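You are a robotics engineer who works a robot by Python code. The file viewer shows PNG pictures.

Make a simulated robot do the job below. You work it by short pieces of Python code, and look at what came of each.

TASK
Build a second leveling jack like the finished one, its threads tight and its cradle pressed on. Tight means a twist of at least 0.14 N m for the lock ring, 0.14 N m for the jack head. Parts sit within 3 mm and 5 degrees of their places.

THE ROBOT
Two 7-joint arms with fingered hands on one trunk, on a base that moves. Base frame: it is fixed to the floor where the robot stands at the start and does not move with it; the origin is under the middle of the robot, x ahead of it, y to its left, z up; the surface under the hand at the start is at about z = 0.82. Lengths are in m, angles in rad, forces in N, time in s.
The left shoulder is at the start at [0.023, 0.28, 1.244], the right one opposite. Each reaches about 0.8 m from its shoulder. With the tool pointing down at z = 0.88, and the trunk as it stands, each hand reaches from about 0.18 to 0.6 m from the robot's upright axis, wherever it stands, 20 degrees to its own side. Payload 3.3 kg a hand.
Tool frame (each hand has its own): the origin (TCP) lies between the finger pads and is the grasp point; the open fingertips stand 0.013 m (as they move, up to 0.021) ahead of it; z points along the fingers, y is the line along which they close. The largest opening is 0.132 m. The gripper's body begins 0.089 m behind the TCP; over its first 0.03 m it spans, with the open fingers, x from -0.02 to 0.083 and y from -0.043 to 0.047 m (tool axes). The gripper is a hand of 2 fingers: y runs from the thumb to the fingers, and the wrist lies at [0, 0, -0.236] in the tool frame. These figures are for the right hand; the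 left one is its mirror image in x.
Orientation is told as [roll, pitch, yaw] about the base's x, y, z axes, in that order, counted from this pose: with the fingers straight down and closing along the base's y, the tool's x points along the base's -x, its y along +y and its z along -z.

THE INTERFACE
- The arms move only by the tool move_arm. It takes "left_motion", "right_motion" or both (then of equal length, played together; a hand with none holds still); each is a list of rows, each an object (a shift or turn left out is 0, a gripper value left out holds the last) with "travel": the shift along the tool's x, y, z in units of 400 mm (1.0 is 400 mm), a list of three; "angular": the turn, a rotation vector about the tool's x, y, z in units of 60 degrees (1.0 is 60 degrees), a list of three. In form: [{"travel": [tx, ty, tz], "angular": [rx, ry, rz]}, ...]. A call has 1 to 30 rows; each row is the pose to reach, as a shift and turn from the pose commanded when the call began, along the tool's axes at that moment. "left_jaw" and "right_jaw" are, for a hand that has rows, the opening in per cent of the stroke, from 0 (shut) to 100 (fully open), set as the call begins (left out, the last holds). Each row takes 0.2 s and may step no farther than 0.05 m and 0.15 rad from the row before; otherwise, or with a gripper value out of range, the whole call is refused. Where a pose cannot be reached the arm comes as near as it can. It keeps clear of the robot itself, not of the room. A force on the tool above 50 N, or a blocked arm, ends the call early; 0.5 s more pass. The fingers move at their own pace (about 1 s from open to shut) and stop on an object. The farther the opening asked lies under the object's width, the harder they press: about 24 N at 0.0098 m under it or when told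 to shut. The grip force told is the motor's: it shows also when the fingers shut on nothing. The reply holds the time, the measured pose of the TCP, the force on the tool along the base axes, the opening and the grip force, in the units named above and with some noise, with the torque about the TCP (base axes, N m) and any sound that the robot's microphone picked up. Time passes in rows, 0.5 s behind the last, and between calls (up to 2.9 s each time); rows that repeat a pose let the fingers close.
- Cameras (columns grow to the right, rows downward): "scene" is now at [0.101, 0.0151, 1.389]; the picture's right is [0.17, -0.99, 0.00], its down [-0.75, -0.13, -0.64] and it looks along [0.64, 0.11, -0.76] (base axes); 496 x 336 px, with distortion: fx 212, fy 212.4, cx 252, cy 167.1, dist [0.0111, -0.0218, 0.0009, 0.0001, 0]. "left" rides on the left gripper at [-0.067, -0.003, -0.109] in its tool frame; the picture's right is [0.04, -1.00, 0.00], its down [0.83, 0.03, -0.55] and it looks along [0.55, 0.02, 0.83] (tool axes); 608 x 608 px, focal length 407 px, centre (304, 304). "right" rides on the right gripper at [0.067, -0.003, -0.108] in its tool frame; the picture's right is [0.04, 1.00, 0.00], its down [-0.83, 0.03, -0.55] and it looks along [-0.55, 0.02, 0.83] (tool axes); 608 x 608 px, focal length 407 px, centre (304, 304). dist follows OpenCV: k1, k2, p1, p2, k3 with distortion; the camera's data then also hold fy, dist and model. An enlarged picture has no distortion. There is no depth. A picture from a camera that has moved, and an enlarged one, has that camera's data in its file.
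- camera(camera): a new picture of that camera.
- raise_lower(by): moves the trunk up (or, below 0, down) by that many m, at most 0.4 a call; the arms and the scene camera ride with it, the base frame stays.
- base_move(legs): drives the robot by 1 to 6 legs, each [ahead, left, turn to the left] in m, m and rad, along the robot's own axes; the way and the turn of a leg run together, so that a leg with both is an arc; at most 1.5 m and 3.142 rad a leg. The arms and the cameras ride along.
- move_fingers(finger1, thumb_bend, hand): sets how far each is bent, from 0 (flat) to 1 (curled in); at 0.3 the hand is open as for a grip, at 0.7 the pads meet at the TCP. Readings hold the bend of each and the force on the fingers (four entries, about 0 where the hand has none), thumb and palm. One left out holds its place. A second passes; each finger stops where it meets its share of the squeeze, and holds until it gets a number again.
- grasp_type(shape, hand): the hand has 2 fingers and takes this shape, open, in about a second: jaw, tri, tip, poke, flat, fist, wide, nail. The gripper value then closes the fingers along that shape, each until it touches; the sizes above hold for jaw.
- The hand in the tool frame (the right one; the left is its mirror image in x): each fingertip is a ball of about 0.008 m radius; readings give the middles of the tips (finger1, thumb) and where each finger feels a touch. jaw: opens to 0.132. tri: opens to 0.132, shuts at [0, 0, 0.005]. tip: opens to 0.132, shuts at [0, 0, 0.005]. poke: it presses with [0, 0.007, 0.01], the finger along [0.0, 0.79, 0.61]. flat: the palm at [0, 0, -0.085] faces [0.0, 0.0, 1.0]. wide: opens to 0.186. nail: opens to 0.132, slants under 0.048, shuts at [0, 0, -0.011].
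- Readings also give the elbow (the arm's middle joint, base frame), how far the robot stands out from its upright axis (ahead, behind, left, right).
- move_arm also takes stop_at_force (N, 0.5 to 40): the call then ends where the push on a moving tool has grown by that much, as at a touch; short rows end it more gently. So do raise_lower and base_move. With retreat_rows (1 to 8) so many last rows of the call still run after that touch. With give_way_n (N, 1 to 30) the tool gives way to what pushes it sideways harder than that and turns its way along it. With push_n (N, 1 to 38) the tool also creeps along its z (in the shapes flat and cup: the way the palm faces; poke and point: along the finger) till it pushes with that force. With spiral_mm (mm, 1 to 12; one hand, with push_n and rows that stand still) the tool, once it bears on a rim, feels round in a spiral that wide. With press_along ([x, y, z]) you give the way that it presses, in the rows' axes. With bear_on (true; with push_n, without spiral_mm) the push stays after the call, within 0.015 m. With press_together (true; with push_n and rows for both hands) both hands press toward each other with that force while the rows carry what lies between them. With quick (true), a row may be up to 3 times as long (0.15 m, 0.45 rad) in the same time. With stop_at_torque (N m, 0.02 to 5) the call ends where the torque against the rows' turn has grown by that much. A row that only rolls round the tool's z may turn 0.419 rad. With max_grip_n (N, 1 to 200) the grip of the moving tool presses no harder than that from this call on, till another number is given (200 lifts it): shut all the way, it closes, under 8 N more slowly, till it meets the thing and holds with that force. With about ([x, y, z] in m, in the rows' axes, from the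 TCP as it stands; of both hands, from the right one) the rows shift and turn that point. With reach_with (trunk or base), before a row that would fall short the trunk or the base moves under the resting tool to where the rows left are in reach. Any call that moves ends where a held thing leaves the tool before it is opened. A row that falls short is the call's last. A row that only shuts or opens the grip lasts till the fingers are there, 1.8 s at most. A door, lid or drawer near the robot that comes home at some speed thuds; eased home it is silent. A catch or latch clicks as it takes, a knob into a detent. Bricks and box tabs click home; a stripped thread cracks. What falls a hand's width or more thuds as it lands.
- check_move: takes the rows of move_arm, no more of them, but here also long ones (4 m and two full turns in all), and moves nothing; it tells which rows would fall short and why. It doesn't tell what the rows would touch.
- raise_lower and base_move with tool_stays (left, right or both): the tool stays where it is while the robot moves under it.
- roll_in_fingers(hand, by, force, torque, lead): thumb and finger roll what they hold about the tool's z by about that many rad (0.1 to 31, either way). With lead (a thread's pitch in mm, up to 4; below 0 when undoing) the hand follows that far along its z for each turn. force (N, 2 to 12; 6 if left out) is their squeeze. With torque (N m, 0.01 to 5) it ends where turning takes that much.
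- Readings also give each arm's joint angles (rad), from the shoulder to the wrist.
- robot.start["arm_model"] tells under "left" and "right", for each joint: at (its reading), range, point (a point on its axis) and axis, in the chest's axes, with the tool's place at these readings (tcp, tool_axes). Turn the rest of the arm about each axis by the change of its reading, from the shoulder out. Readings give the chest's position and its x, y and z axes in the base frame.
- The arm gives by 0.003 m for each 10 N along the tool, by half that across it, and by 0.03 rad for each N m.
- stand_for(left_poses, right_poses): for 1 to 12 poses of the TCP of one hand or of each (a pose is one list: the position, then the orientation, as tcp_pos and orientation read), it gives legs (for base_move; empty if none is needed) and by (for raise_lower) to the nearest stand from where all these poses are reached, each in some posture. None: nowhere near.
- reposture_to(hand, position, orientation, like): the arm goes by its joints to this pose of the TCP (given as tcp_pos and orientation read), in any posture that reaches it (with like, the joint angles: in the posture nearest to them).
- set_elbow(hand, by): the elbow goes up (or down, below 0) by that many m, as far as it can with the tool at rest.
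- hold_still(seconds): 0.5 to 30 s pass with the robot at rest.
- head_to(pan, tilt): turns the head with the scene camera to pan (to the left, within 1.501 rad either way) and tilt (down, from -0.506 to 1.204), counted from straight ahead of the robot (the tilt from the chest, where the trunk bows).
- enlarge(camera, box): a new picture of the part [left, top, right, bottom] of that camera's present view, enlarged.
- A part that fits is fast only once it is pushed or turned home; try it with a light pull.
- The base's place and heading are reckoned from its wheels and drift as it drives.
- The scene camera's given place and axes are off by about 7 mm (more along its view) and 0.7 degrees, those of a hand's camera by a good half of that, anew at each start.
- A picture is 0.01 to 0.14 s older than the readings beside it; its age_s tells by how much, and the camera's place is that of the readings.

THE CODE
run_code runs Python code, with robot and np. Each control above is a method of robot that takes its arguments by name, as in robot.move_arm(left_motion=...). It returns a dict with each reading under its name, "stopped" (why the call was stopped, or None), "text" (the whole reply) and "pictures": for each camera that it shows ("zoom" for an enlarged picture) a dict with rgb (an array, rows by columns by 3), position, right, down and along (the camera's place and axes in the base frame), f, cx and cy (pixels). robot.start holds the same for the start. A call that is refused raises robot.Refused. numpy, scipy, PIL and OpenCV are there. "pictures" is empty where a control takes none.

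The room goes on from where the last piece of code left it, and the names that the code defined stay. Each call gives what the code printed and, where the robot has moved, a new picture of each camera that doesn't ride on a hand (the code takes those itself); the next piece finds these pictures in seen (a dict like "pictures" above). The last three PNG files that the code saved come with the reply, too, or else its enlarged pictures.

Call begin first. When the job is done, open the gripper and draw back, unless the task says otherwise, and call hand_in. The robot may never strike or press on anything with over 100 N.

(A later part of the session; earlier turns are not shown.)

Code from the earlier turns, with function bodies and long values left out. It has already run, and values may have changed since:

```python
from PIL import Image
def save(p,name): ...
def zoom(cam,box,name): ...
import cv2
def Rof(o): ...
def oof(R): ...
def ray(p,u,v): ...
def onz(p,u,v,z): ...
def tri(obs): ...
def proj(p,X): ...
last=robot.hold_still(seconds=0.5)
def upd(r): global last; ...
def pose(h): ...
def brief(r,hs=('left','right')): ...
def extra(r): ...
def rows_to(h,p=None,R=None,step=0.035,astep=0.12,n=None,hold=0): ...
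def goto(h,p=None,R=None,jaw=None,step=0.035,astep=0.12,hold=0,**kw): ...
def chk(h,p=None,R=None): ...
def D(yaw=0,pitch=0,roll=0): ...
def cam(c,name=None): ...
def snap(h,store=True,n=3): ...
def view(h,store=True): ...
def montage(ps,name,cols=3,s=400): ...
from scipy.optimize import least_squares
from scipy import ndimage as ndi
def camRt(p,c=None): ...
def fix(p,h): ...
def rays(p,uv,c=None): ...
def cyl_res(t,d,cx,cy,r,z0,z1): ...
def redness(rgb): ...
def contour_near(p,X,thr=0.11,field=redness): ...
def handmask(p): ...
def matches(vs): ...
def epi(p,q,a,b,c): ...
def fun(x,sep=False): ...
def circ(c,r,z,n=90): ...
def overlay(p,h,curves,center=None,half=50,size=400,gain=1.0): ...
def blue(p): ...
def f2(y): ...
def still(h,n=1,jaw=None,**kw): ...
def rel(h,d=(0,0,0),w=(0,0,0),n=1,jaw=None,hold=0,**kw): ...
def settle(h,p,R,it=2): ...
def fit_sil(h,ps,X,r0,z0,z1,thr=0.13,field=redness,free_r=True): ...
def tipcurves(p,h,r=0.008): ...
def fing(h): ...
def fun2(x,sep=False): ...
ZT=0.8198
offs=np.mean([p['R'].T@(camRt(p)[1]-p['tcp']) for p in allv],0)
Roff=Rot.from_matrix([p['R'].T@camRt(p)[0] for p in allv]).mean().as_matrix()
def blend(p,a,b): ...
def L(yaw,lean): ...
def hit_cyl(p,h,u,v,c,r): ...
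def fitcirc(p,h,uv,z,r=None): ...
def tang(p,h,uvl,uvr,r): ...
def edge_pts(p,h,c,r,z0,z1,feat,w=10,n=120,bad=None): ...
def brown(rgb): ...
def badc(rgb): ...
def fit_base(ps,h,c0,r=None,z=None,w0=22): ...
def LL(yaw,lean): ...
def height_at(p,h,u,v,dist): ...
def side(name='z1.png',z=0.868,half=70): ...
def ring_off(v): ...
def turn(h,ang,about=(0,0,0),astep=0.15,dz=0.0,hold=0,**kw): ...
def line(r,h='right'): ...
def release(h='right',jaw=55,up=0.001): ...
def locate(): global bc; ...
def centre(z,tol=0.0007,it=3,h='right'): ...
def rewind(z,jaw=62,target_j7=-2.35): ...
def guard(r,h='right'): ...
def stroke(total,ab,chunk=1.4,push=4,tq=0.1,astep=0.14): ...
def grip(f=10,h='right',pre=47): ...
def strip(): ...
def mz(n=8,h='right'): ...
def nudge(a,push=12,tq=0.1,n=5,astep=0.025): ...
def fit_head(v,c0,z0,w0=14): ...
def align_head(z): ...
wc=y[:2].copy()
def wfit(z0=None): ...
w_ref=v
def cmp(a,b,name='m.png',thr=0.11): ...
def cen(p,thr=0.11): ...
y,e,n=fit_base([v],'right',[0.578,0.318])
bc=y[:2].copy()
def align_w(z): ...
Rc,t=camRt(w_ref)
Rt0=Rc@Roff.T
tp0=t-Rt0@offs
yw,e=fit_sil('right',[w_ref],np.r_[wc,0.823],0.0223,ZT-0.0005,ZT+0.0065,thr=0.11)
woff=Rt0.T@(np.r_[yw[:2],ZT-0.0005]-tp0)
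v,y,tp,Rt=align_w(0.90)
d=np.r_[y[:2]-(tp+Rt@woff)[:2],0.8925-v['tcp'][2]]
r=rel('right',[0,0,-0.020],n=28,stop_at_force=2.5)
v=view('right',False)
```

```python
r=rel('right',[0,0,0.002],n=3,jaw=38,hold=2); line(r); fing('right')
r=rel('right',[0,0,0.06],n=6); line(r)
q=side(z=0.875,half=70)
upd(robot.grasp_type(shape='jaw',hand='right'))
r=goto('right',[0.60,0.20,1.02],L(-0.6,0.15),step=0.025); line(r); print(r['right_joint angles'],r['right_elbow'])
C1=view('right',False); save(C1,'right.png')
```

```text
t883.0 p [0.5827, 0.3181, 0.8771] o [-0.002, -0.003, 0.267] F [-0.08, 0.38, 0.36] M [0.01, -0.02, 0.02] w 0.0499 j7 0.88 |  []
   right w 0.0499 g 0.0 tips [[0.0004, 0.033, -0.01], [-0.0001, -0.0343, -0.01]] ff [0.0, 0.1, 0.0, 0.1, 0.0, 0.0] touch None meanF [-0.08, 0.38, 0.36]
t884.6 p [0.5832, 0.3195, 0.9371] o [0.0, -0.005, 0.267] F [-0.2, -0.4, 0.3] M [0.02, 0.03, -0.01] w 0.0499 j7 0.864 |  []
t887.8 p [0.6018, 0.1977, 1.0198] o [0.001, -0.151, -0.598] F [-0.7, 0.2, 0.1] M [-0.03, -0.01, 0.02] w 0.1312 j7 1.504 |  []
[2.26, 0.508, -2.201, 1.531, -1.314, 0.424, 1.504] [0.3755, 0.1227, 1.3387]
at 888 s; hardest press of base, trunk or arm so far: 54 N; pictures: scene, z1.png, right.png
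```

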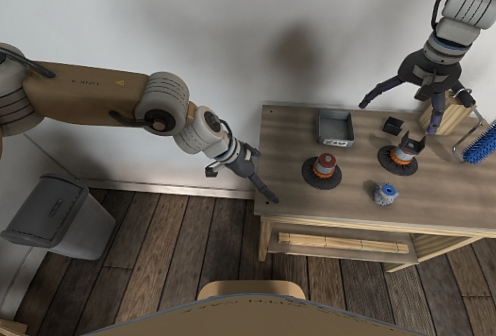

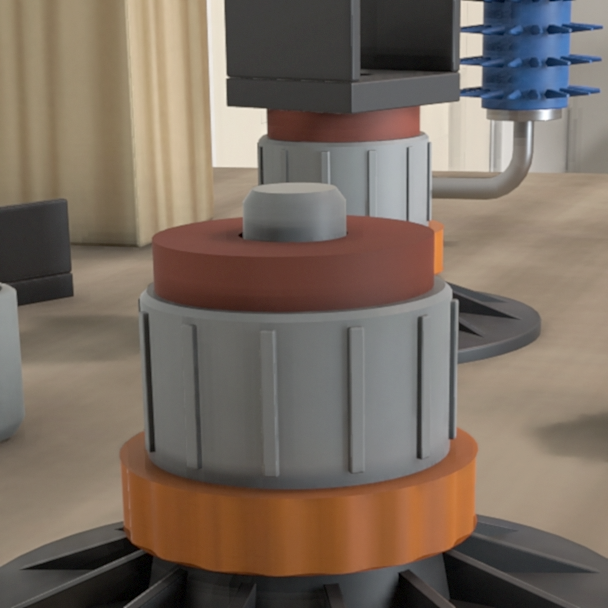

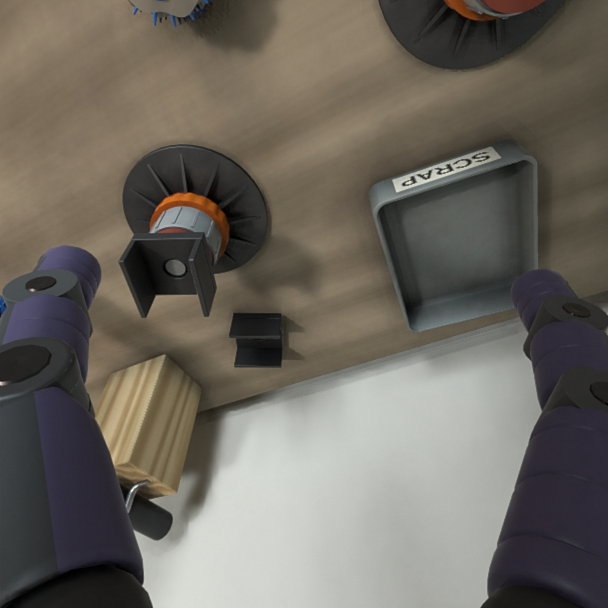

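```python
def zg(camn,box,name,g=0.6):
    p=robot.enlarge(camera=camn,box=box)['pictures']['zoom']; Image.fromarray(np.clip(255*(p['rgb']/255.)**g,0,255).astype(np.uint8)).save(name); return p
zc1=zg('right',[205,288,309,392],'z1.png'); zf=zg('right',[110,205,230,325],'z2.png')
r=goto('right',[0.68,0.13,1.0],L(-0.9,0.25),step=0.02); line(r); print(r['right_joint angles'],r['right_elbow'])
C2=view('right',False)
cc=onz(fix(C1,'right'),257,340,0.835); print(cc)
u=proj(fix(C2,'right'),cc)[0]; zc2=zg('right',[int(u[0]-60),int(u[1]-60),int(u[0]+60),int(u[1]+60)],'z3.png')
```

```text
t890.5 p [0.68, 0.1312, 0.9993] o [-0.004, -0.249, -0.895] F [0.5, -0.8, 0.1] M [0.0, 0.0, -0.01] w 0.1312 j7 1.426 |  []
[2.072, 0.325, -2.367, 0.935, -1.29, 0.478, 1.426] [0.4216, 0.1703, 1.3]
[0.7574 0.043  0.835 ]
at 891 s; hardest press of base, trunk or arm so far: 54 N; pictures: scene, z1.png, z2.png, z3.png
```

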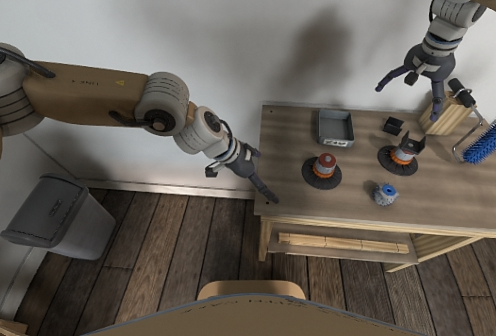

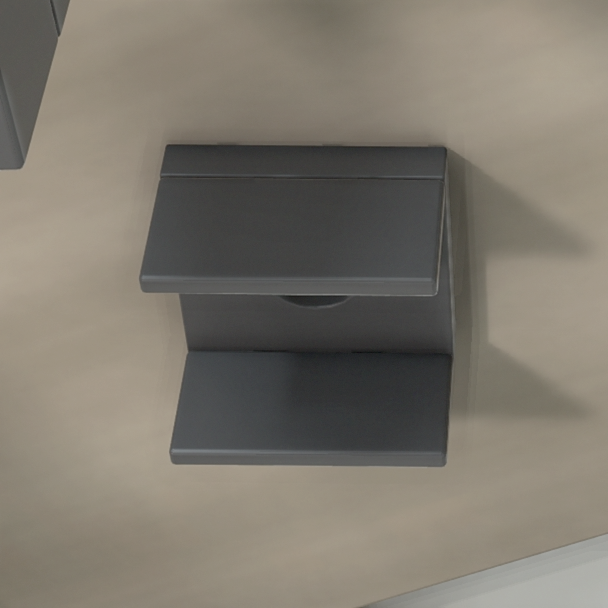

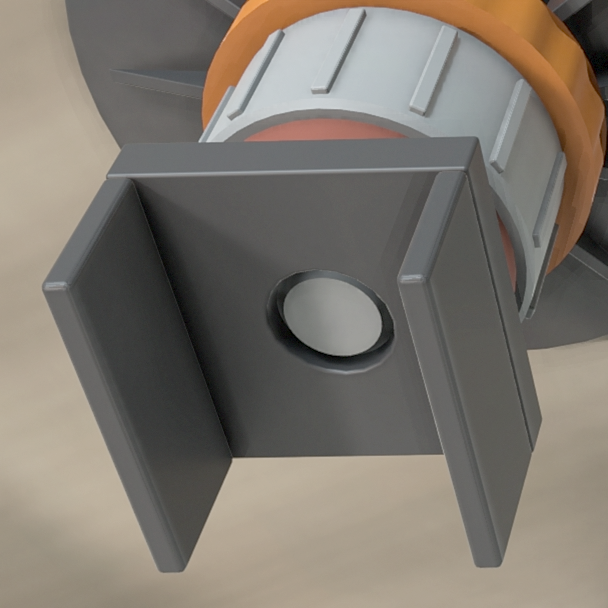

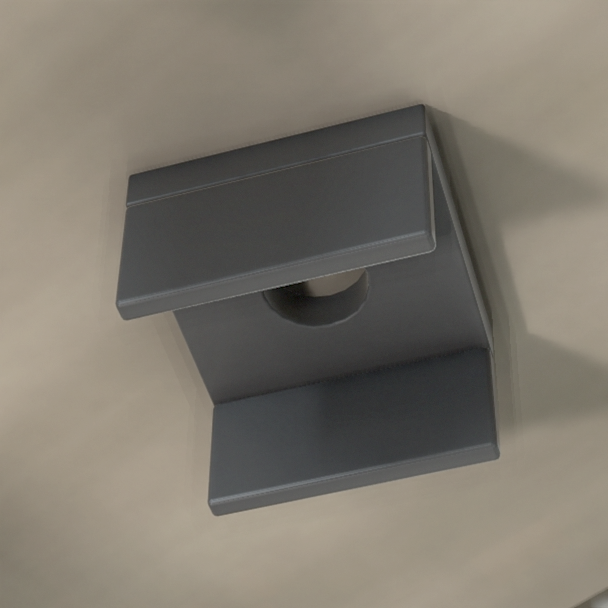

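```python
def cr_pts(x,spec):
    cx,cy,a,Lh,Wh,H,z0=x[:7]; n=np.array([np.cos(a),np.sin(a)]); t=np.array([-np.sin(a),np.cos(a)])
    return np.array([np.r_[np.array([cx,cy])+n*s*(Wh-i*0.004)+t*k*Lh,z0+h*H] for s,k,h,i in spec])
# s: -1 near wall, +1 far wall; k: +1 left(base frame), -1 right ; h: 0 bottom,1 top ; i: 1 inner
o1=[((-1,-1,0,0),(166,145)),((-1,1,0,0),(446,148)),((-1,-1,1,0),(139,277)),((-1,1,1,0),(436,281)),((1,-1,1,0),(171,464)),((1,1,1,0),(446,467)),((1,-1,1,1),(170,449)),((1,1,1,1),(447,453))]
o2=[((-1,-1,0,0),(130,175)),((-1,1,0,0),(425,103)),((-1,-1,1,0),(116,305)),((-1,1,1,0),(433,234)),((1,-1,1,0),(213,516)),((1,1,1,0),(500,458))]
def fc_(x): return np.concatenate([(proj(fix(p,'right'),cr_pts(np.r_[x[:6],ZT],[s for s,_ in o])+np.r_[sh,0])-np.array([u for _,u in o])).ravel() for p,o,sh in ((zc1,o1,x[6:8]),(zc2,o2,-x[6:8]))])
s=least_squares(fc_,[0.757,0.043,-0.6,0.023,0.025,0.03,0,0],x_scale=0.001); print(s.x,np.abs(s.fun).max()); crx=s.x
of=[((-1,-1,1,0),(494,567)),((-1,1,1,0),(428,277)),((1,-1,1,0),(160,572)),((1,1,1,0),(43,284)),((-1,1,0,0),(479,137)),((1,1,0,0),(124,144))]
for sg in (1,-1):
    s=least_squares(lambda x:(proj(fix(zf,'right'),cr_pts(np.r_[x[:3],crx[3:6],x[3]],[(a,sg*b,c,d) for (a,b,c,d),_ in of]))-np.array([u for _,u in of])).ravel(),[0.62,0.07,-2.1,0.882],x_scale=0.001); print(s.x,np.abs(s.fun).max())
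print('block',onz(fix(C1,'right'),165,355,ZT),onz(fix(C1,'right'),203,388,ZT),'table back',onz(fix(C1,'right'),300,384,ZT))
```

```text
[ 0.7589  0.043  -0.5567  0.0237  0.023   0.0314 -0.0009  0.0004] 1.5081241057862371
[ 0.7234 -0.1067 -3.1234  0.6315] 319.891574682269
[ 0.6256  0.0768 -2.1003  0.8832] 3.605761549789918
block [ 0.737  -0.0687  0.8198] [ 0.8038 -0.0723  0.8198] table back [0.8565 0.0311 0.8198]
at 891 s; hardest press of base, trunk or arm so far: 54 N; pictures: none, as the robot has not moved
```

```python
r=goto('right',[0.58,0.20,1.02],D(0.0),step=0.025); r=goto('right',[0.50,0.22,1.02],D(0.4),jaw=52); line(r)
r=goto('left',[0.50,0.60,0.97],LL(-1.0,0.4)); r=goto('left',[0.46,0.76,1.02],LL(-0.4,0.1)); line(r,'left')
r=upd(robot.base_move(legs=[[-0.06,0,0],[0,0,0.6]])); print(r['stopped'],r['robot x, y, heading'],r['stands out'])
def drive_to(x,y):
    X,Y,T=last['robot x, y, heading']; d=np.array([x-X,y-Y]); 
    r=upd(robot.base_move(legs=[[float(d[0]*np.cos(T)+d[1]*np.sin(T)),float(-d[0]*np.sin(T)+d[1]*np.cos(T)),0]])); print(r['stopped'],r['robot x, y, heading']); return r
r=drive_to(0.08,0.30); brief(r)
```

```text
t894.6 p [0.4996, 0.221, 1.0224] o [0.003, 0.001, 0.402] F [-0.6, 0.6, 1.5] M [-0.02, 0.0, 0.03] w 0.0749 j7 0.763 |  []
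t897.7 p [0.4603, 0.7603, 1.022] o [0.007, 0.101, 2.741] F [0.2, 0.7, -0.2] M [0.01, 0.01, 0.0] w 0.1315 j7 1.206 |  []
None [0.0724, 0.527, 0.57] [0.414, 0.305, 0.506, 0.511]
None [0.0832, 0.3009, 0.572]
t 902.7 stopped: None
  left p [0.2273, 0.6714, 1.0218] o [0.002, 0.099, -2.965] F [0.2, -0.3, -0.1] M [0.05, 0.01, -0.01] w 0.1315 g 0.0
  right p [0.5517, 0.2418, 1.0214] o [0.005, 0.002, 0.982] F [-0.5, -0.1, 0.4] M [-0.02, 0.0, 0.01] w 0.0687 g 0.0
at 903 s; hardest press of base, trunk or arm so far: 54 N; pictures: scene
```

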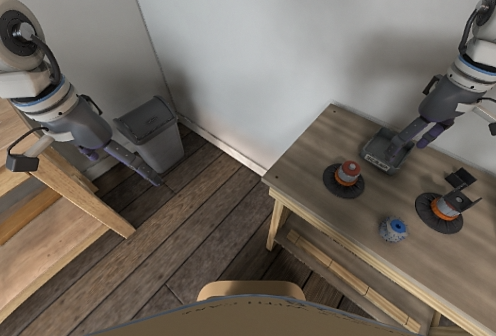

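```python
upd(robot.head_to(pan=-0.55,tilt=1.0))
r=goto('right',[0.46,0.24,1.02],D(0.4,0.25)); line(r); print(r['right_joint angles'])
v=view('right',False); save(v,'right.png'); G1=v
```

```text
t906.4 p [0.461, 0.2387, 1.0203] o [0.0, 0.251, 0.4] F [-0.2, -1.5, -0.9] M [0.0, 0.01, -0.04] w 0.0687 j7 1.529 |  []
[2.356, 0.635, -2.068, 2.075, -1.283, 0.759, 1.529]
at 907 s; hardest press of base, trunk or arm so far: 54 N; pictures: scene, right.png
```

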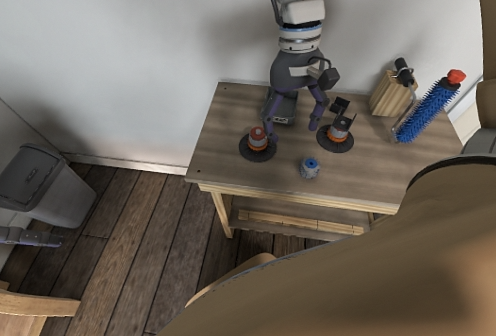

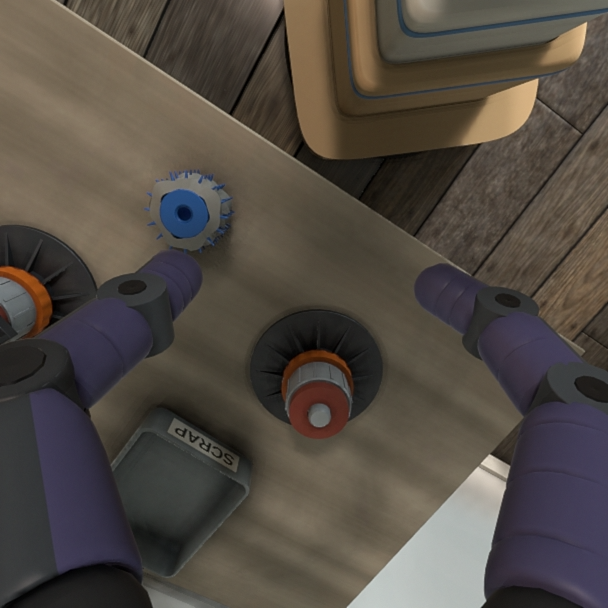

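```python
q=fix(G1,'right'); print('base corner',onz(q,314,153,0.15),'step',onz(q,345,113,0.4),'table edge',onz(q,300,160,ZT))
r=drive_to(0.128,0.30); brief(r,['right'])
r=goto('right',[0.60,0.19,1.0],D(1.0),step=0.025); line(r); print(r['right_joint angles'],r['right_elbow'])
chk('right',[0.759,0.043,0.96],D(1.014)); chk('right',[0.759,0.043,0.845],D(1.014))
v=view('right',False); save(v,'right.png'); print(fit_base([v],'right',[0.58,0.318]))
```

```text
base corner [0.3948 0.2354 0.15  ] step [0.3254 0.2506 0.4   ] table edge [0.4258 0.2181 0.8198]
None [0.1247, 0.2971, 0.567]
t 908.6 stopped: None
  right p [0.5049, 0.2364, 1.0198] o [0.0, 0.249, 0.4] F [0.1, -0.3, 0.0] M [-0.02, -0.01, 0.02] w 0.0687 g 0.1
t910.3 p [0.5992, 0.1903, 1.0003] o [-0.001, -0.001, 1.001] F [0.2, -0.5, 0.3] M [0.01, -0.03, -0.02] w 0.0687 j7 0.681 |  []
[2.478, 0.82, -2.306, 2.075, -1.271, 0.468, 0.681] [0.534, -0.0109, 1.3413]
every row is in reach
right fingertips at the last pose, as now bent (base frame): [[0.724, 0.065, 0.955], [0.797, 0.02, 0.955]]
every row is in reach
right fingertips at the last pose, as now bent (base frame): [[0.724, 0.065, 0.84], [0.796, 0.02, 0.84]]
(array([0.5777, 0.3056, 0.0574]), 0.32, 90)
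at 911 s; hardest press of base, trunk or arm so far: 54 N; pictures: scene, right.png
```

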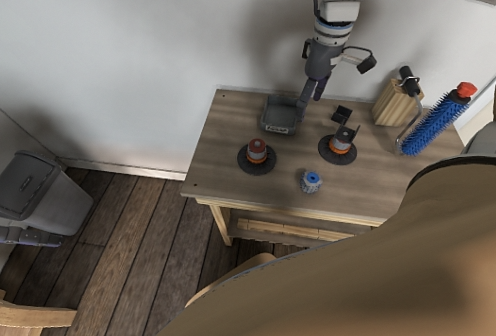

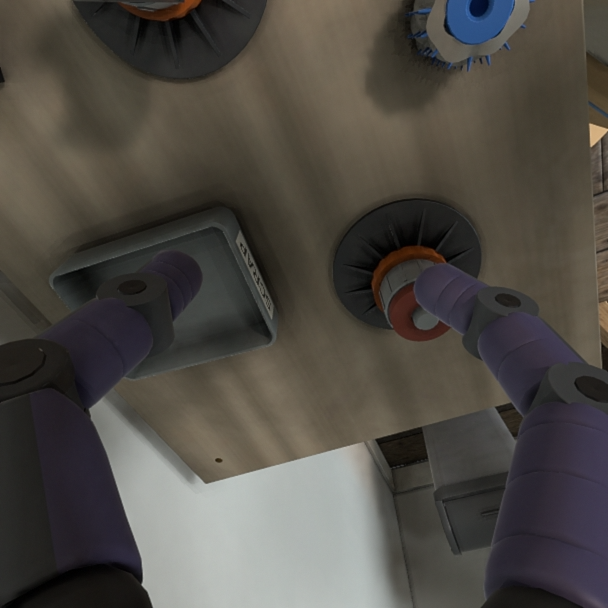

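```python
r=goto('right',[0.72,0.07,0.98],D(1.014),step=0.02); line(r); print(r['right_joint angles'],r['right_elbow'])
r=goto('right',[0.748,0.035,0.93],D(1.014),step=0.012); line(r); print(r['right_joint angles'],r['right_elbow'])
C3=view('right',False); save(C3,'right.png')
u=proj(fix(C3,'right'),[0.752,0.03,0.835])[0]; zc3=zg('right',[int(u[0]-90),int(u[1]-90),int(u[0]+90),int(u[1]+90)],'z3.png')
```

```text
t913.9 p [0.7217, 0.0705, 0.9792] o [0.002, 0.001, 1.017] F [-0.1, -0.3, 0.2] M [-0.02, -0.02, -0.02] w 0.0687 j7 -0.087 |  []
[2.429, 0.939, -2.576, 1.48, -1.332, 0.475, -0.087] [0.5401, -0.0362, 1.3076]
t915.6 p [0.7466, 0.0349, 0.9303] o [0.004, 0.001, 1.017] F [-0.3, -0.2, 0.0] M [-0.03, 0.01, -0.01] w 0.0687 j7 -0.25 |  []
[2.251, 0.995, -2.543, 1.297, -1.274, 0.433, -0.25] [0.5528, -0.0416, 1.2741]
at 916 s; hardest press of base, trunk or arm so far: 54 N; pictures: scene, right.png, z3.png
```

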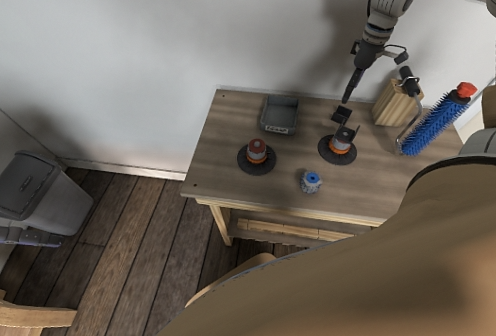

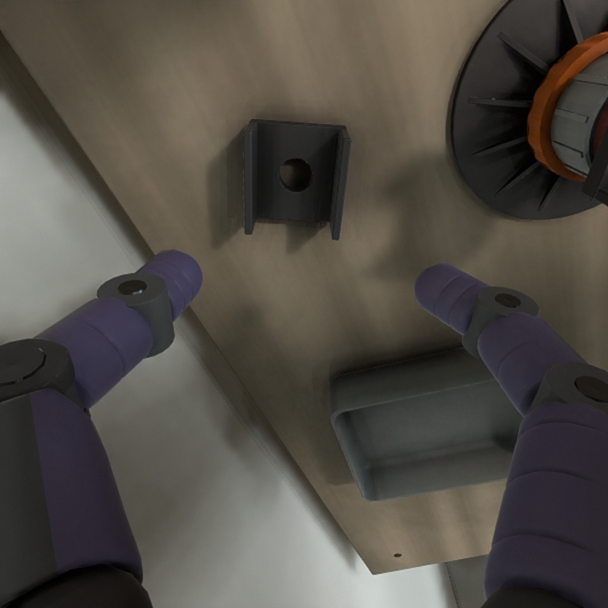

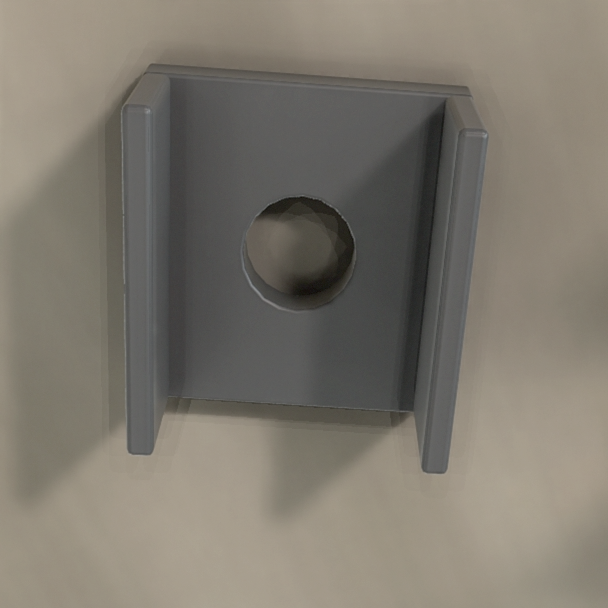

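```python
def fit_cr(p,o,x0,z0=None):
    s=least_squares(lambda x:(proj(fix(p,'right'),cr_pts(np.r_[x[:3],crx[3:6],x[3] if z0 is None else z0],[s for s,_ in o]))-np.array([u for _,u in o])).ravel(),x0,x_scale=0.001); return s.x,np.abs(s.fun).max()
o3=[((1,-1,0,0),(148,63)),((-1,-1,0,0),(470,86)),((1,-1,1,0),(121,105)),((1,-1,1,1),(152,107)),((-1,-1,1,0),(489,131)),((-1,-1,1,1),(458,129)),((1,1,1,0),(128,454)),((1,1,1,1),(153,455)),((-1,1,1,0),(447,474)),((-1,1,1,1),(422,472))]
print(fit_cr(zc3,o3,[0.752,0.03,-0.557,ZT])); x,e=fit_cr(zc3,o3,[0.752,0.03,-0.557,ZT],ZT); print(x,e)
cc=x[:2].copy(); cyaw=x[2]+np.pi/2
r=goto('right',np.r_[cc,0.88],D(cyaw),step=0.01,jaw=48); settle('right',np.r_[cc,0.88],D(cyaw)); line(last); print(last['right_joint angles'],last['right_elbow'])
v=view('right',False)
def cr_curves(x,z0):
    P=cr_pts(np.r_[x[:3],crx[3:6],z0],[(1,-1,1,0),(1,1,1,0),(-1,1,1,0),(-1,-1,1,0),(1,-1,0,0),(-1,-1,0,0)])
    return [np.linspace(P[i],P[j],25) for i,j in ((0,1),(2,3),(4,5))]+[circ(x,0.008,z0+0.0075,30)]
save(overlay(v,'right',cr_curves(x,ZT)+tipcurves(v,'right'),v['tcp']-[0,0,0.02],half=200,size=800,gain=1.8),'m.png')
```

```text
(array([ 0.7501,  0.0246, -0.5728,  0.8205]), np.float64(3.609719462851217))
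[ 0.7502  0.0248 -0.5728  0.8198] 4.035049772304376
t919.5 p [0.7503, 0.0246, 0.8799] o [-0.003, 0.003, 0.998] F [0.37, -0.14, 0.0] M [-0.01, 0.0, -0.02] w 0.0628 j7 -0.29 |  []
[1.993, 1.072, -2.311, 1.23, -1.26, 0.298, -0.29] [0.5619, -0.0468, 1.2382]
at 920 s; hardest press of base, trunk or arm so far: 54 N; pictures: scene, m.png
```

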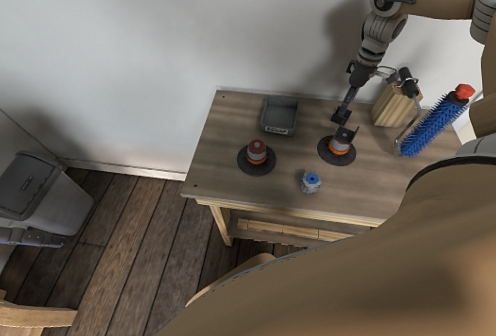

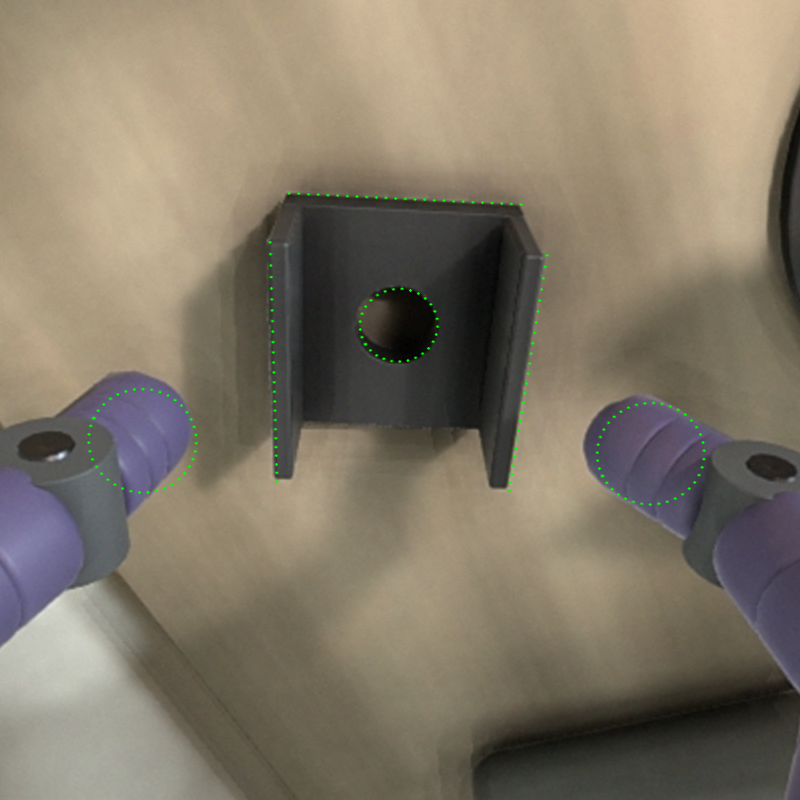

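```python
r=rel('right',[0,0,-0.0395],n=10,stop_at_force=3); line(r); print(r['right_joint angles'],r['right_elbow']); guard(r)
v=view('right',False); o1=overlay(v,'right',cr_curves(x,ZT)+tipcurves(v,'right'),v['tcp'],half=200,size=600,gain=1.8)
ab=grip(12,pre=39)
c_ref=view('right',False); o2=overlay(c_ref,'right',cr_curves(x,ZT)+tipcurves(c_ref,'right'),c_ref['tcp'],half=200,size=600,gain=1.8)
montage([o1,o2],'m.png',2,600)
zc4=zg('right',[200,170,420,390],'z3.png')
```

```text
t922.5 p [0.7505, 0.0242, 0.8406] o [-0.003, 0.003, 0.998] F [0.2, -0.9, -1.0] M [0.02, -0.01, 0.05] w 0.0628 j7 -0.269 |  []
[1.897, 1.066, -2.302, 1.218, -1.171, 0.286, -0.269] [0.5624, -0.0447, 1.2102]
t925.9 p [0.7504, 0.0242, 0.8406] o [-0.003, 0.003, 0.998] F [-0.07, 0.06, 0.05] M [-0.01, -0.02, -0.02] w 0.0429 j7 -0.269 |  []
   right w 0.0429 g 12.1 tips [[-0.0004, 0.0289, 0.0048], [-0.0002, -0.0289, 0.0041]] ff [11.1, 0.1, 0.1, 0.0, 11.0, 0.0] touch [[-0.0002, 0.0227, 0.0053], [0.0001, -0.0232, 0.0041]] meanF [-0.07, 0.06, 0.05]
at 927 s; hardest press of base, trunk or arm so far: 54 N; pictures: scene, m.png, z3.png
```

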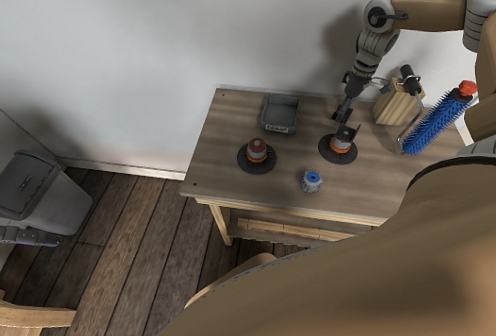

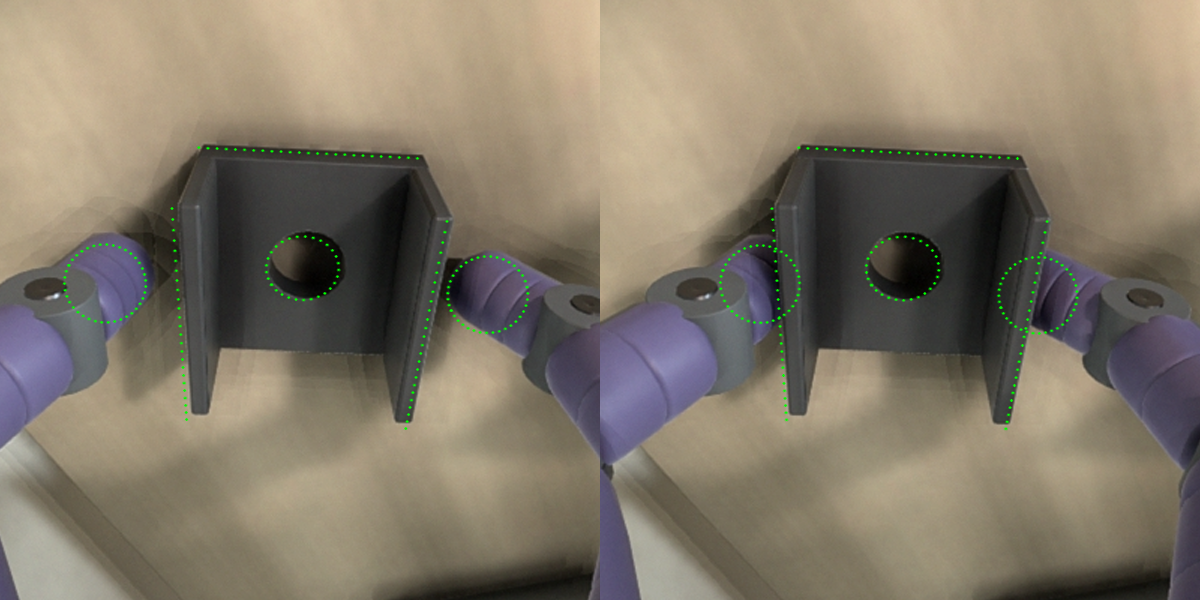

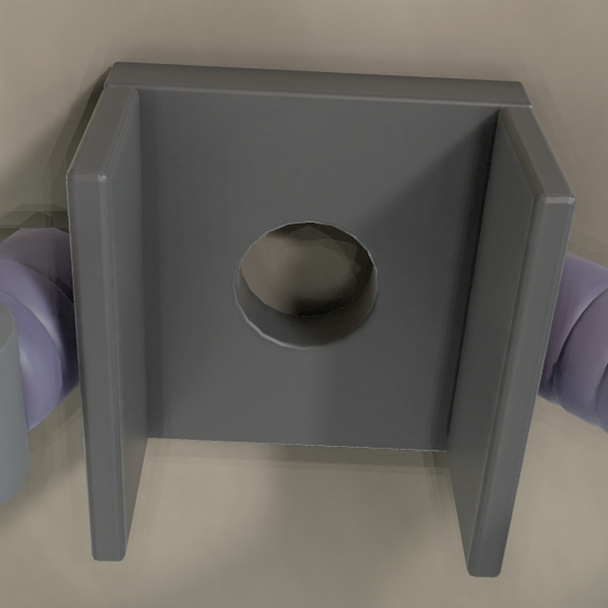

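```python
o4=[((1,-1,0,0),(113,62)),((-1,-1,0,0),(522,82)),((1,-1,1,0),(66,175)),((1,-1,1,1),(106,177)),((-1,-1,1,0),(577,198)),((-1,-1,1,1),(539,196)),((1,1,1,0),(92,560)),((1,1,1,1),(126,561)),((-1,1,1,0),(500,577)),((-1,1,1,1),(468,576))]
x4,e=fit_cr(zc4,o4,[0.75,0.025,-0.57,ZT]); print(x4,e)
x4,e=fit_cr(zc4,o4,[0.75,0.025,-0.57,ZT],ZT); print(x4,e)
Rc,t=camRt(c_ref); Rt0=Rc@Roff.T; tp0=t-Rt0@offs; coff=Rt0.T@(np.r_[x4[:2],ZT]-tp0); print('cradle in tool',coff)
r=rel('right',[0,0,0.012],n=3); fing('right')
r=rel('right',[0,0,0.115],n=8); line(r)
r=goto('right',[0.62,0.18,0.99],D(1.0),step=0.02); r=goto('right',[0.56,0.24,0.99],D(0.6),step=0.02); line(r); fing('right')
r=drive_to(0.075,0.297); r=drive_to(0.075,0.525)
r=upd(robot.base_move(legs=[[0,0,-r['robot x, y, heading'][2]]])); print(r['stopped'],r['robot x, y, heading'])
r=drive_to(0.13,0.525); brief(r); fing('right')
upd(robot.head_to(pan=-0.2,tilt=0.95))
v=view('right',False); save(v,'right.png')
```

```text
[ 0.7492  0.0244 -0.5717  0.8198] 6.524644933610489
[ 0.7492  0.0245 -0.5717  0.8198] 6.63170200856473
cradle in tool [0.0007 0.0007 0.0202]
   right w 0.0429 g 11.3 tips [[-0.0004, 0.0289, 0.0048], [-0.0002, -0.0289, 0.0041]] ff [11.1, 0.1, 0.1, 0.0, 11.2, 0.0] touch [[0.0001, 0.0243, 0.0052], [-0.0002, -0.0233, 0.0045]] meanF None
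t929.4 p [0.7505, 0.0241, 0.9697] o [-0.003, -0.001, 0.999] F [0.3, -0.3, 0.2] M [-0.04, 0.0, -0.01] w 0.0429 j7 -0.374 |  []
t934.2 p [0.561, 0.2407, 0.9878] o [0.0, -0.001, 0.606] F [-0.1, -0.9, 0.1] M [-0.01, 0.01, 0.01] w 0.0426 j7 1.33 |  []
   right w 0.0426 g 12.1 tips [[-0.0004, 0.0289, 0.0048], [-0.0002, -0.0289, 0.0041]] ff [11.1, 0.0, 0.0, 0.0, 11.2, 0.0] touch [[0.0002, 0.0238, 0.0051], [-0.0001, -0.0227, 0.0037]] meanF None
None [0.079, 0.2972, 0.568]
None [0.0699, 0.5219, 0.565]
None [0.0714, 0.5255, 0.018]
None [0.1289, 0.53, 0.019]
t 941.7 stopped: None
  left p [0.4481, 0.7653, 1.0225] o [0.0, 0.097, 2.768] F [0.2, 0.6, -0.7] M [0.02, -0.04, 0.0] w 0.1315 g 0.1
  right p [0.4696, 0.2479, 0.9873] o [0.001, -0.002, 0.056] F [0.6, 0.4, -0.1] M [0.0, 0.01, 0.01] w 0.0425 g 11.7
   right w 0.0425 g 11.7 tips [[-0.0004, 0.0289, 0.0048], [-0.0002, -0.0289, 0.0041]] ff [10.9, 0.0, 0.0, 0.1, 11.0, 0.0] touch [[-0.0003, 0.0244, 0.0052], [-0.0004, -0.0233, 0.0038]] meanF None
at 943 s; hardest press of base, trunk or arm so far: 54 N; pictures: scene, right.png
```

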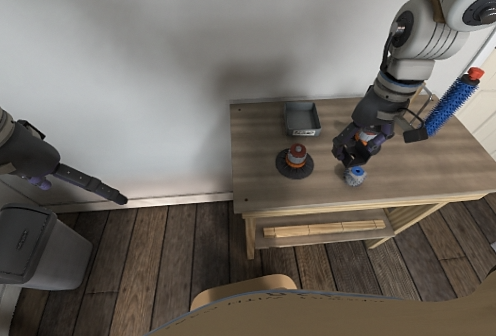

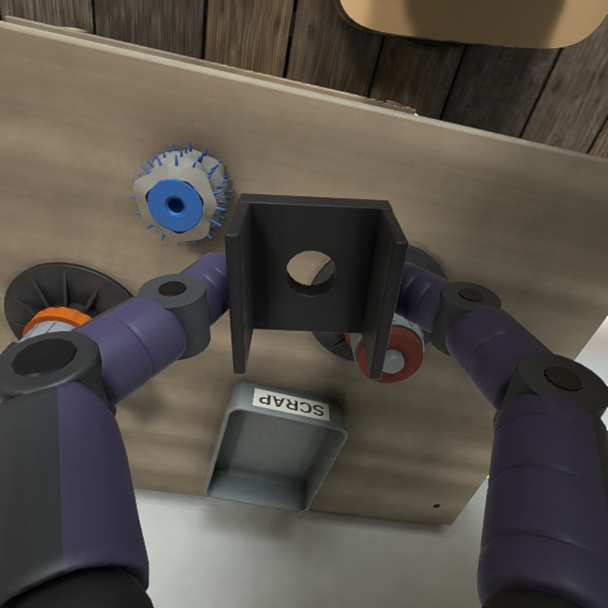

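```python
def ribphase(p,h,c,span=60):
    q=fix(p,h); a0=np.arctan2(*(q['position'][:2]-c[:2])[::-1]); az=np.radians(np.degrees(a0)+np.arange(-span,span,0.25))
    g=cv2.cvtColor(q['rgb'],cv2.COLOR_RGB2GRAY).astype(float); rows=[]
    for r_ in np.linspace(0.038,0.048,11):
        z=0.8235+(0.052-r_)/0.028*0.0115
        uv=proj(q,np.c_[c[0]+r_*np.cos(az),c[1]+r_*np.sin(az),np.full(len(az),z)])-0.5
        rows.append(ndi.map_coordinates(g,uv.T[::-1],order=1))
    s=np.mean(rows,0); s=s-ndi.gaussian_filter1d(s,20); s=np.clip(s,0,None)**2
    return round(float(np.degrees(np.angle((s*np.exp(12j*az)).sum())/12)),1)
yf,e,n=fit_base([C1],'right',[0.625,0.076]); print(yf,e,n,'finished ribs',ribphase(C1,'right',yf),'cradle',np.degrees(1.041))
bc=onz(fix(v,'right'),393,363,0.889)[:2]; print(bc)
r=goto('right',np.r_[bc,0.98],D(-0.53),step=0.02); line(r); print(r['right_joint angles'])
v=view('right',False); y,e,n=fit_base([v],'right',bc); print(y,e,n,'new ribs',ribphase(v,'right',y)); bc=y[:2].copy()
save(v,'right.png')
r=goto('left',[0.50,0.62,0.97],LL(-1.0,0.4)); r=goto('left',[0.53,0.54,0.91],LL(-1.2,0.55)); r=goto('left',np.r_[bc+[-0.04,0.175],0.88],LL(-1.3,0.6)); line(r,'left'); print(r['left_joint angles'])
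q=side(z=0.885,half=70)
```

```text
[0.6249 0.0777 0.0566] 0.47 120 finished ribs 0.1 cradle 59.644906473118695
[0.5793 0.3162]
t945.9 p [0.5796, 0.3166, 0.9801] o [-0.002, -0.005, -0.531] F [1.5, 1.0, 0.0] M [0.03, 0.01, 0.0] w 0.0425 j7 1.672 |  []
[2.121, 0.323, -2.091, 1.497, -1.271, 0.51, 1.672]
[0.5817 0.3166 0.0572] 0.18 117 new ribs -5.4
t950.6 p [0.5403, 0.4908, 0.8796] o [-0.002, 0.604, 1.841] F [-0.4, 0.4, -0.7] M [-0.03, -0.03, 0.01] w 0.1315 j7 0.171 |  []
[1.707, 0.182, -1.965, 1.674, -0.593, -0.04, 0.171]
at 951 s; hardest press of base, trunk or arm so far: 54 N; pictures: scene, right.png, z1.png
```

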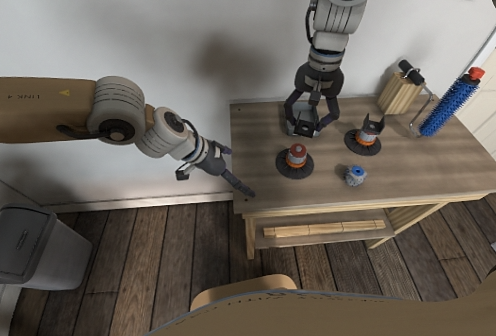

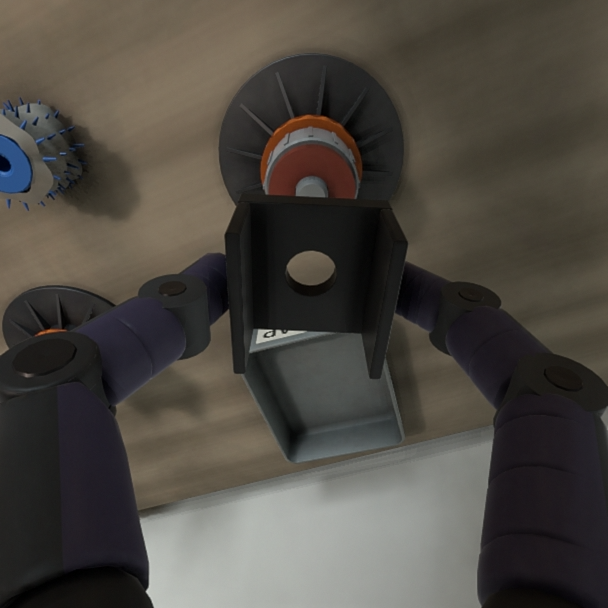

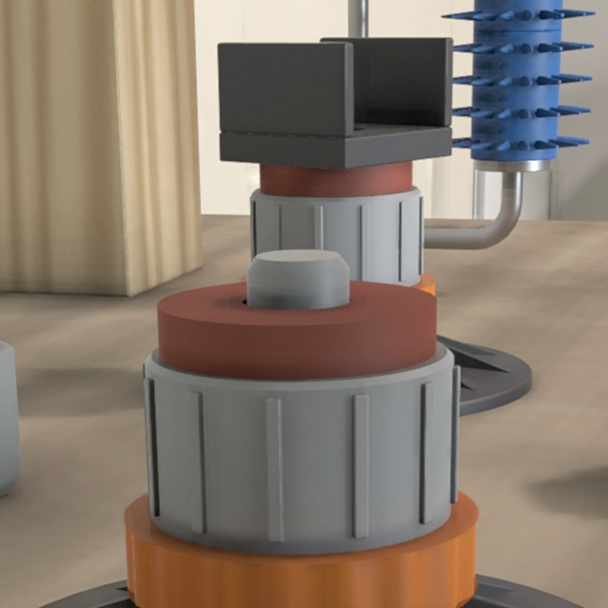

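```python
r=goto('right',np.r_[bc,0.935],D(-0.585),step=0.015); settle('right',np.r_[bc,0.935],D(-0.585))
def align_c(z):
    v=view('right',False); y,e,n=fit_base([v],'right',bc,w0=10)
    Rc,t=camRt(v); Rt=Rc@Roff.T; tp=t-Rt@offs
    d=np.r_[y[:2]-(tp+Rt@coff)[:2],z-v['tcp'][2]]; print(y,e,n,'d',d*1000,oof(v['R'])); return v,d
v,d=align_c(0.918); r=rel('right',d,n=4,hold=1)
v,d=align_c(0.912); r=rel('right',d,n=3,hold=1)
v,d=align_c(0.912); line(last)
zc5=zg('right',[200,170,420,390],'z3.png')
q=side(z=0.89,half=70)
```

```text
[0.5804 0.3181 0.0569] 0.14 109 d [ -1.0454   0.2929 -16.9   ] [-0.002  0.    -0.587]
[0.5792 0.317  0.057 ] 0.12 113 d [ 0.2421  0.5061 -5.4   ] [-0.002  0.    -0.587]
[0.5794 0.3177 0.0573] 0.17 115 d [-0.234  -0.7528 -0.4   ] [-0.002  0.    -0.587]
t958.5 p [0.5809, 0.3175, 0.9124] o [-0.002, 0.0, -0.587] F [0.02, 0.07, -0.35] M [-0.01, -0.05, 0.01] w 0.0425 j7 1.766 |  []
at 959 s; hardest press of base, trunk or arm so far: 54 N; pictures: scene, z3.png, z1.png
```

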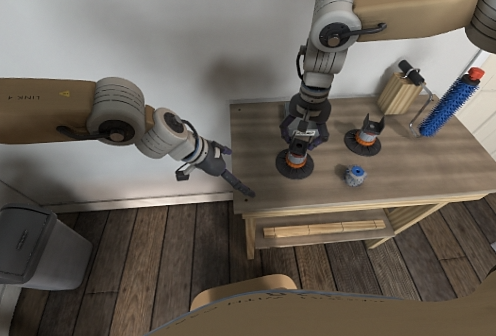

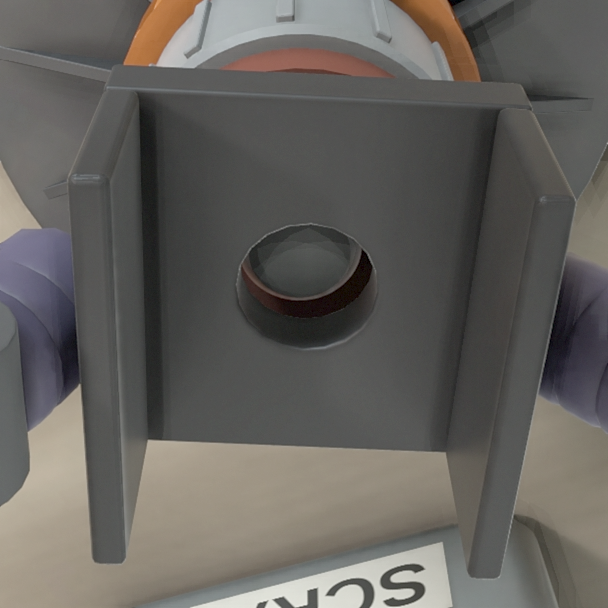

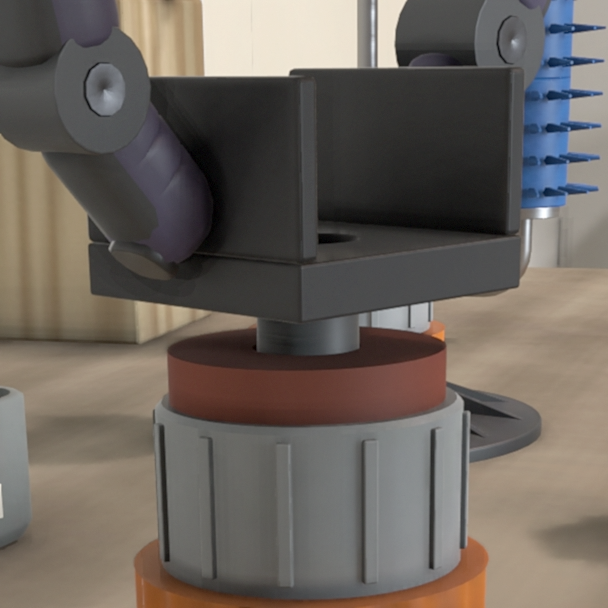

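```python
r=rel('right',[-0.0004,-0.0006,-0.001],n=2,hold=1)
r=rel('right',[0,0,-0.012],n=20,stop_at_force=4); line(r); fing('right'); extra(r)
r=still('right',10,push_n=5); line(r); fing('right'); extra(r)
zc5=zg('right',[200,170,420,390],'z3.png')
q=side(z=0.89,half=70)
```

```text
t963.2 p [0.5802, 0.3172, 0.9032] o [-0.002, -0.001, -0.587] F [-0.5, -0.1, 1.4] M [0.01, -0.04, -0.01] w 0.0426 j7 1.766 | stopped in row 18 (right hand): the force on the tool changed by as much as was asked; the []
   right w 0.0426 g 12.3 tips [[-0.0004, 0.0289, 0.0048], [-0.0002, -0.0289, 0.0041]] ff [11.3, 0.1, 0.1, 0.1, 11.1, 0.0] touch [[-0.0003, 0.0235, 0.0056], [-0.0004, -0.0221, 0.0039]] meanF None
   > right_touch: [[-0.0003, 0.0235, 0.0056], [-0.0004, -0.0221, 0.0039]]
   > right joints allow a turn about the tool's z of: [1.396, -4.887]
   > hardest press of base, trunk or arm so far: 54 N
   > stops so far: 1
   > stopped in row 18 (right hand): the force on the tool changed by as much as was asked; the commanded pose now lies on the row's line, as far along as the tool got
t965.5 p [0.58, 0.3176, 0.9028] o [0.0, -0.001, -0.587] F [0.6, -0.27, 4.3] M [0.04, 0.0, -0.03] w 0.0427 j7 1.768 |  ['heard: snap']
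   right w 0.0427 g 12.3 tips [[-0.0004, 0.0289, 0.0048], [-0.0002, -0.0289, 0.0041]] ff [11.7, 0.0, 0.0, 0.1, 11.8, 0.1] touch [[0.0001, 0.0239, 0.0051], [-0.0003, -0.0228, 0.0045]] meanF [0.6, -0.27, 4.3]
   > left_mean force: [-0.13, 0.04, -0.04]
   > right_mean force: [0.6, -0.27, 4.3]
   > right_touch: [[0.0001, 0.0239, 0.0051], [-0.0003, -0.0228, 0.0045]]
   > right joints allow a turn about the tool's z of: [1.396, -4.887]
   > heard: snap
   > hardest press of base, trunk or arm so far: 54 N
   > stops so far: 1
at 966 s; hardest press of base, trunk or arm so far: 54 N; pictures: scene, z3.png, z1.png
```

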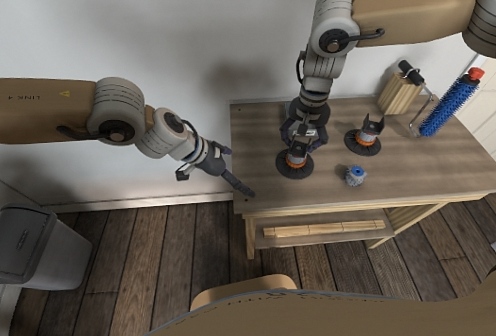

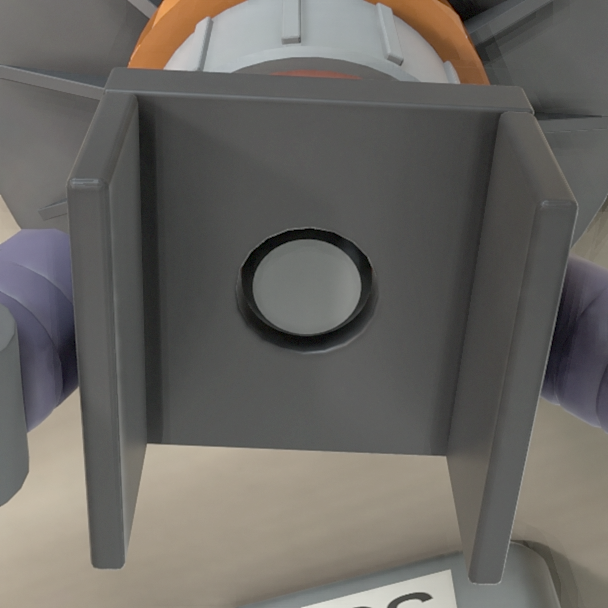

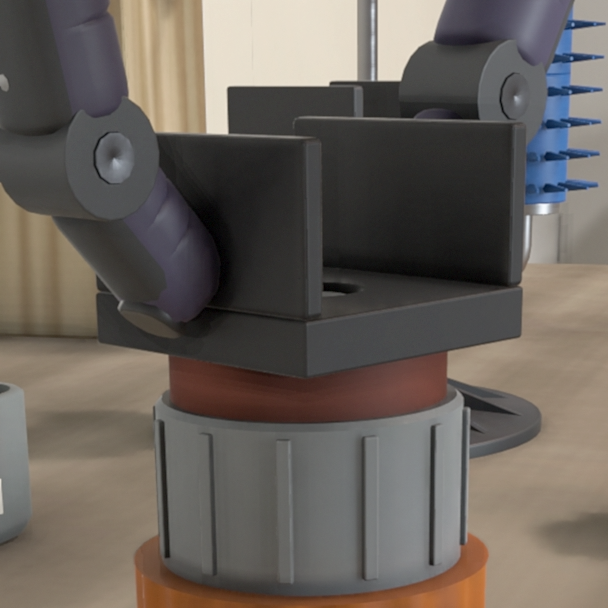

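```python
r=still('right',3,jaw=0,max_grip_n=18)
r=still('right',12,push_n=14); line(r); extra(r)
qa=side('z1.png',z=0.862,half=105)
r=rel('right',[0,0,0.008],n=10,stop_at_force=20,hold=2); line(r); 
r=upd(robot.hold_still(seconds=2)); line(r)
qb=side('z2.png',z=0.862,half=105)
```

```text
t968.8 p [0.58, 0.3179, 0.9027] o [-0.002, -0.004, -0.587] F [-0.1, -1.17, 12.49] M [-0.05, 0.01, -0.03] w 0.0428 j7 1.765 |  []
   > left_mean force: [-0.04, -0.02, 0.0]
   > right_mean force: [-0.1, -1.17, 12.49]
   > right_touch: [[-0.0001, 0.0241, 0.0053], [0.0001, -0.0224, 0.0047]]
   > right joints allow a turn about the tool's z of: [1.396, -4.887]
   > hardest press of base, trunk or arm so far: 54 N
   > stops so far: 1
t971.4 p [0.5793, 0.3169, 0.9061] o [-0.004, -0.001, -0.585] F [0.19, -0.05, -1.88] M [0.01, -0.01, 0.0] w 0.0427 j7 1.768 |  []
t973.4 p [0.5793, 0.3169, 0.906] o [-0.004, -0.001, -0.585] F [0.1, -0.01, -2.08] M [0.01, 0.02, -0.03] w 0.0427 j7 1.768 |  []
at 973 s; hardest press of base, trunk or arm so far: 54 N; pictures: scene, z1.png, z2.png
```

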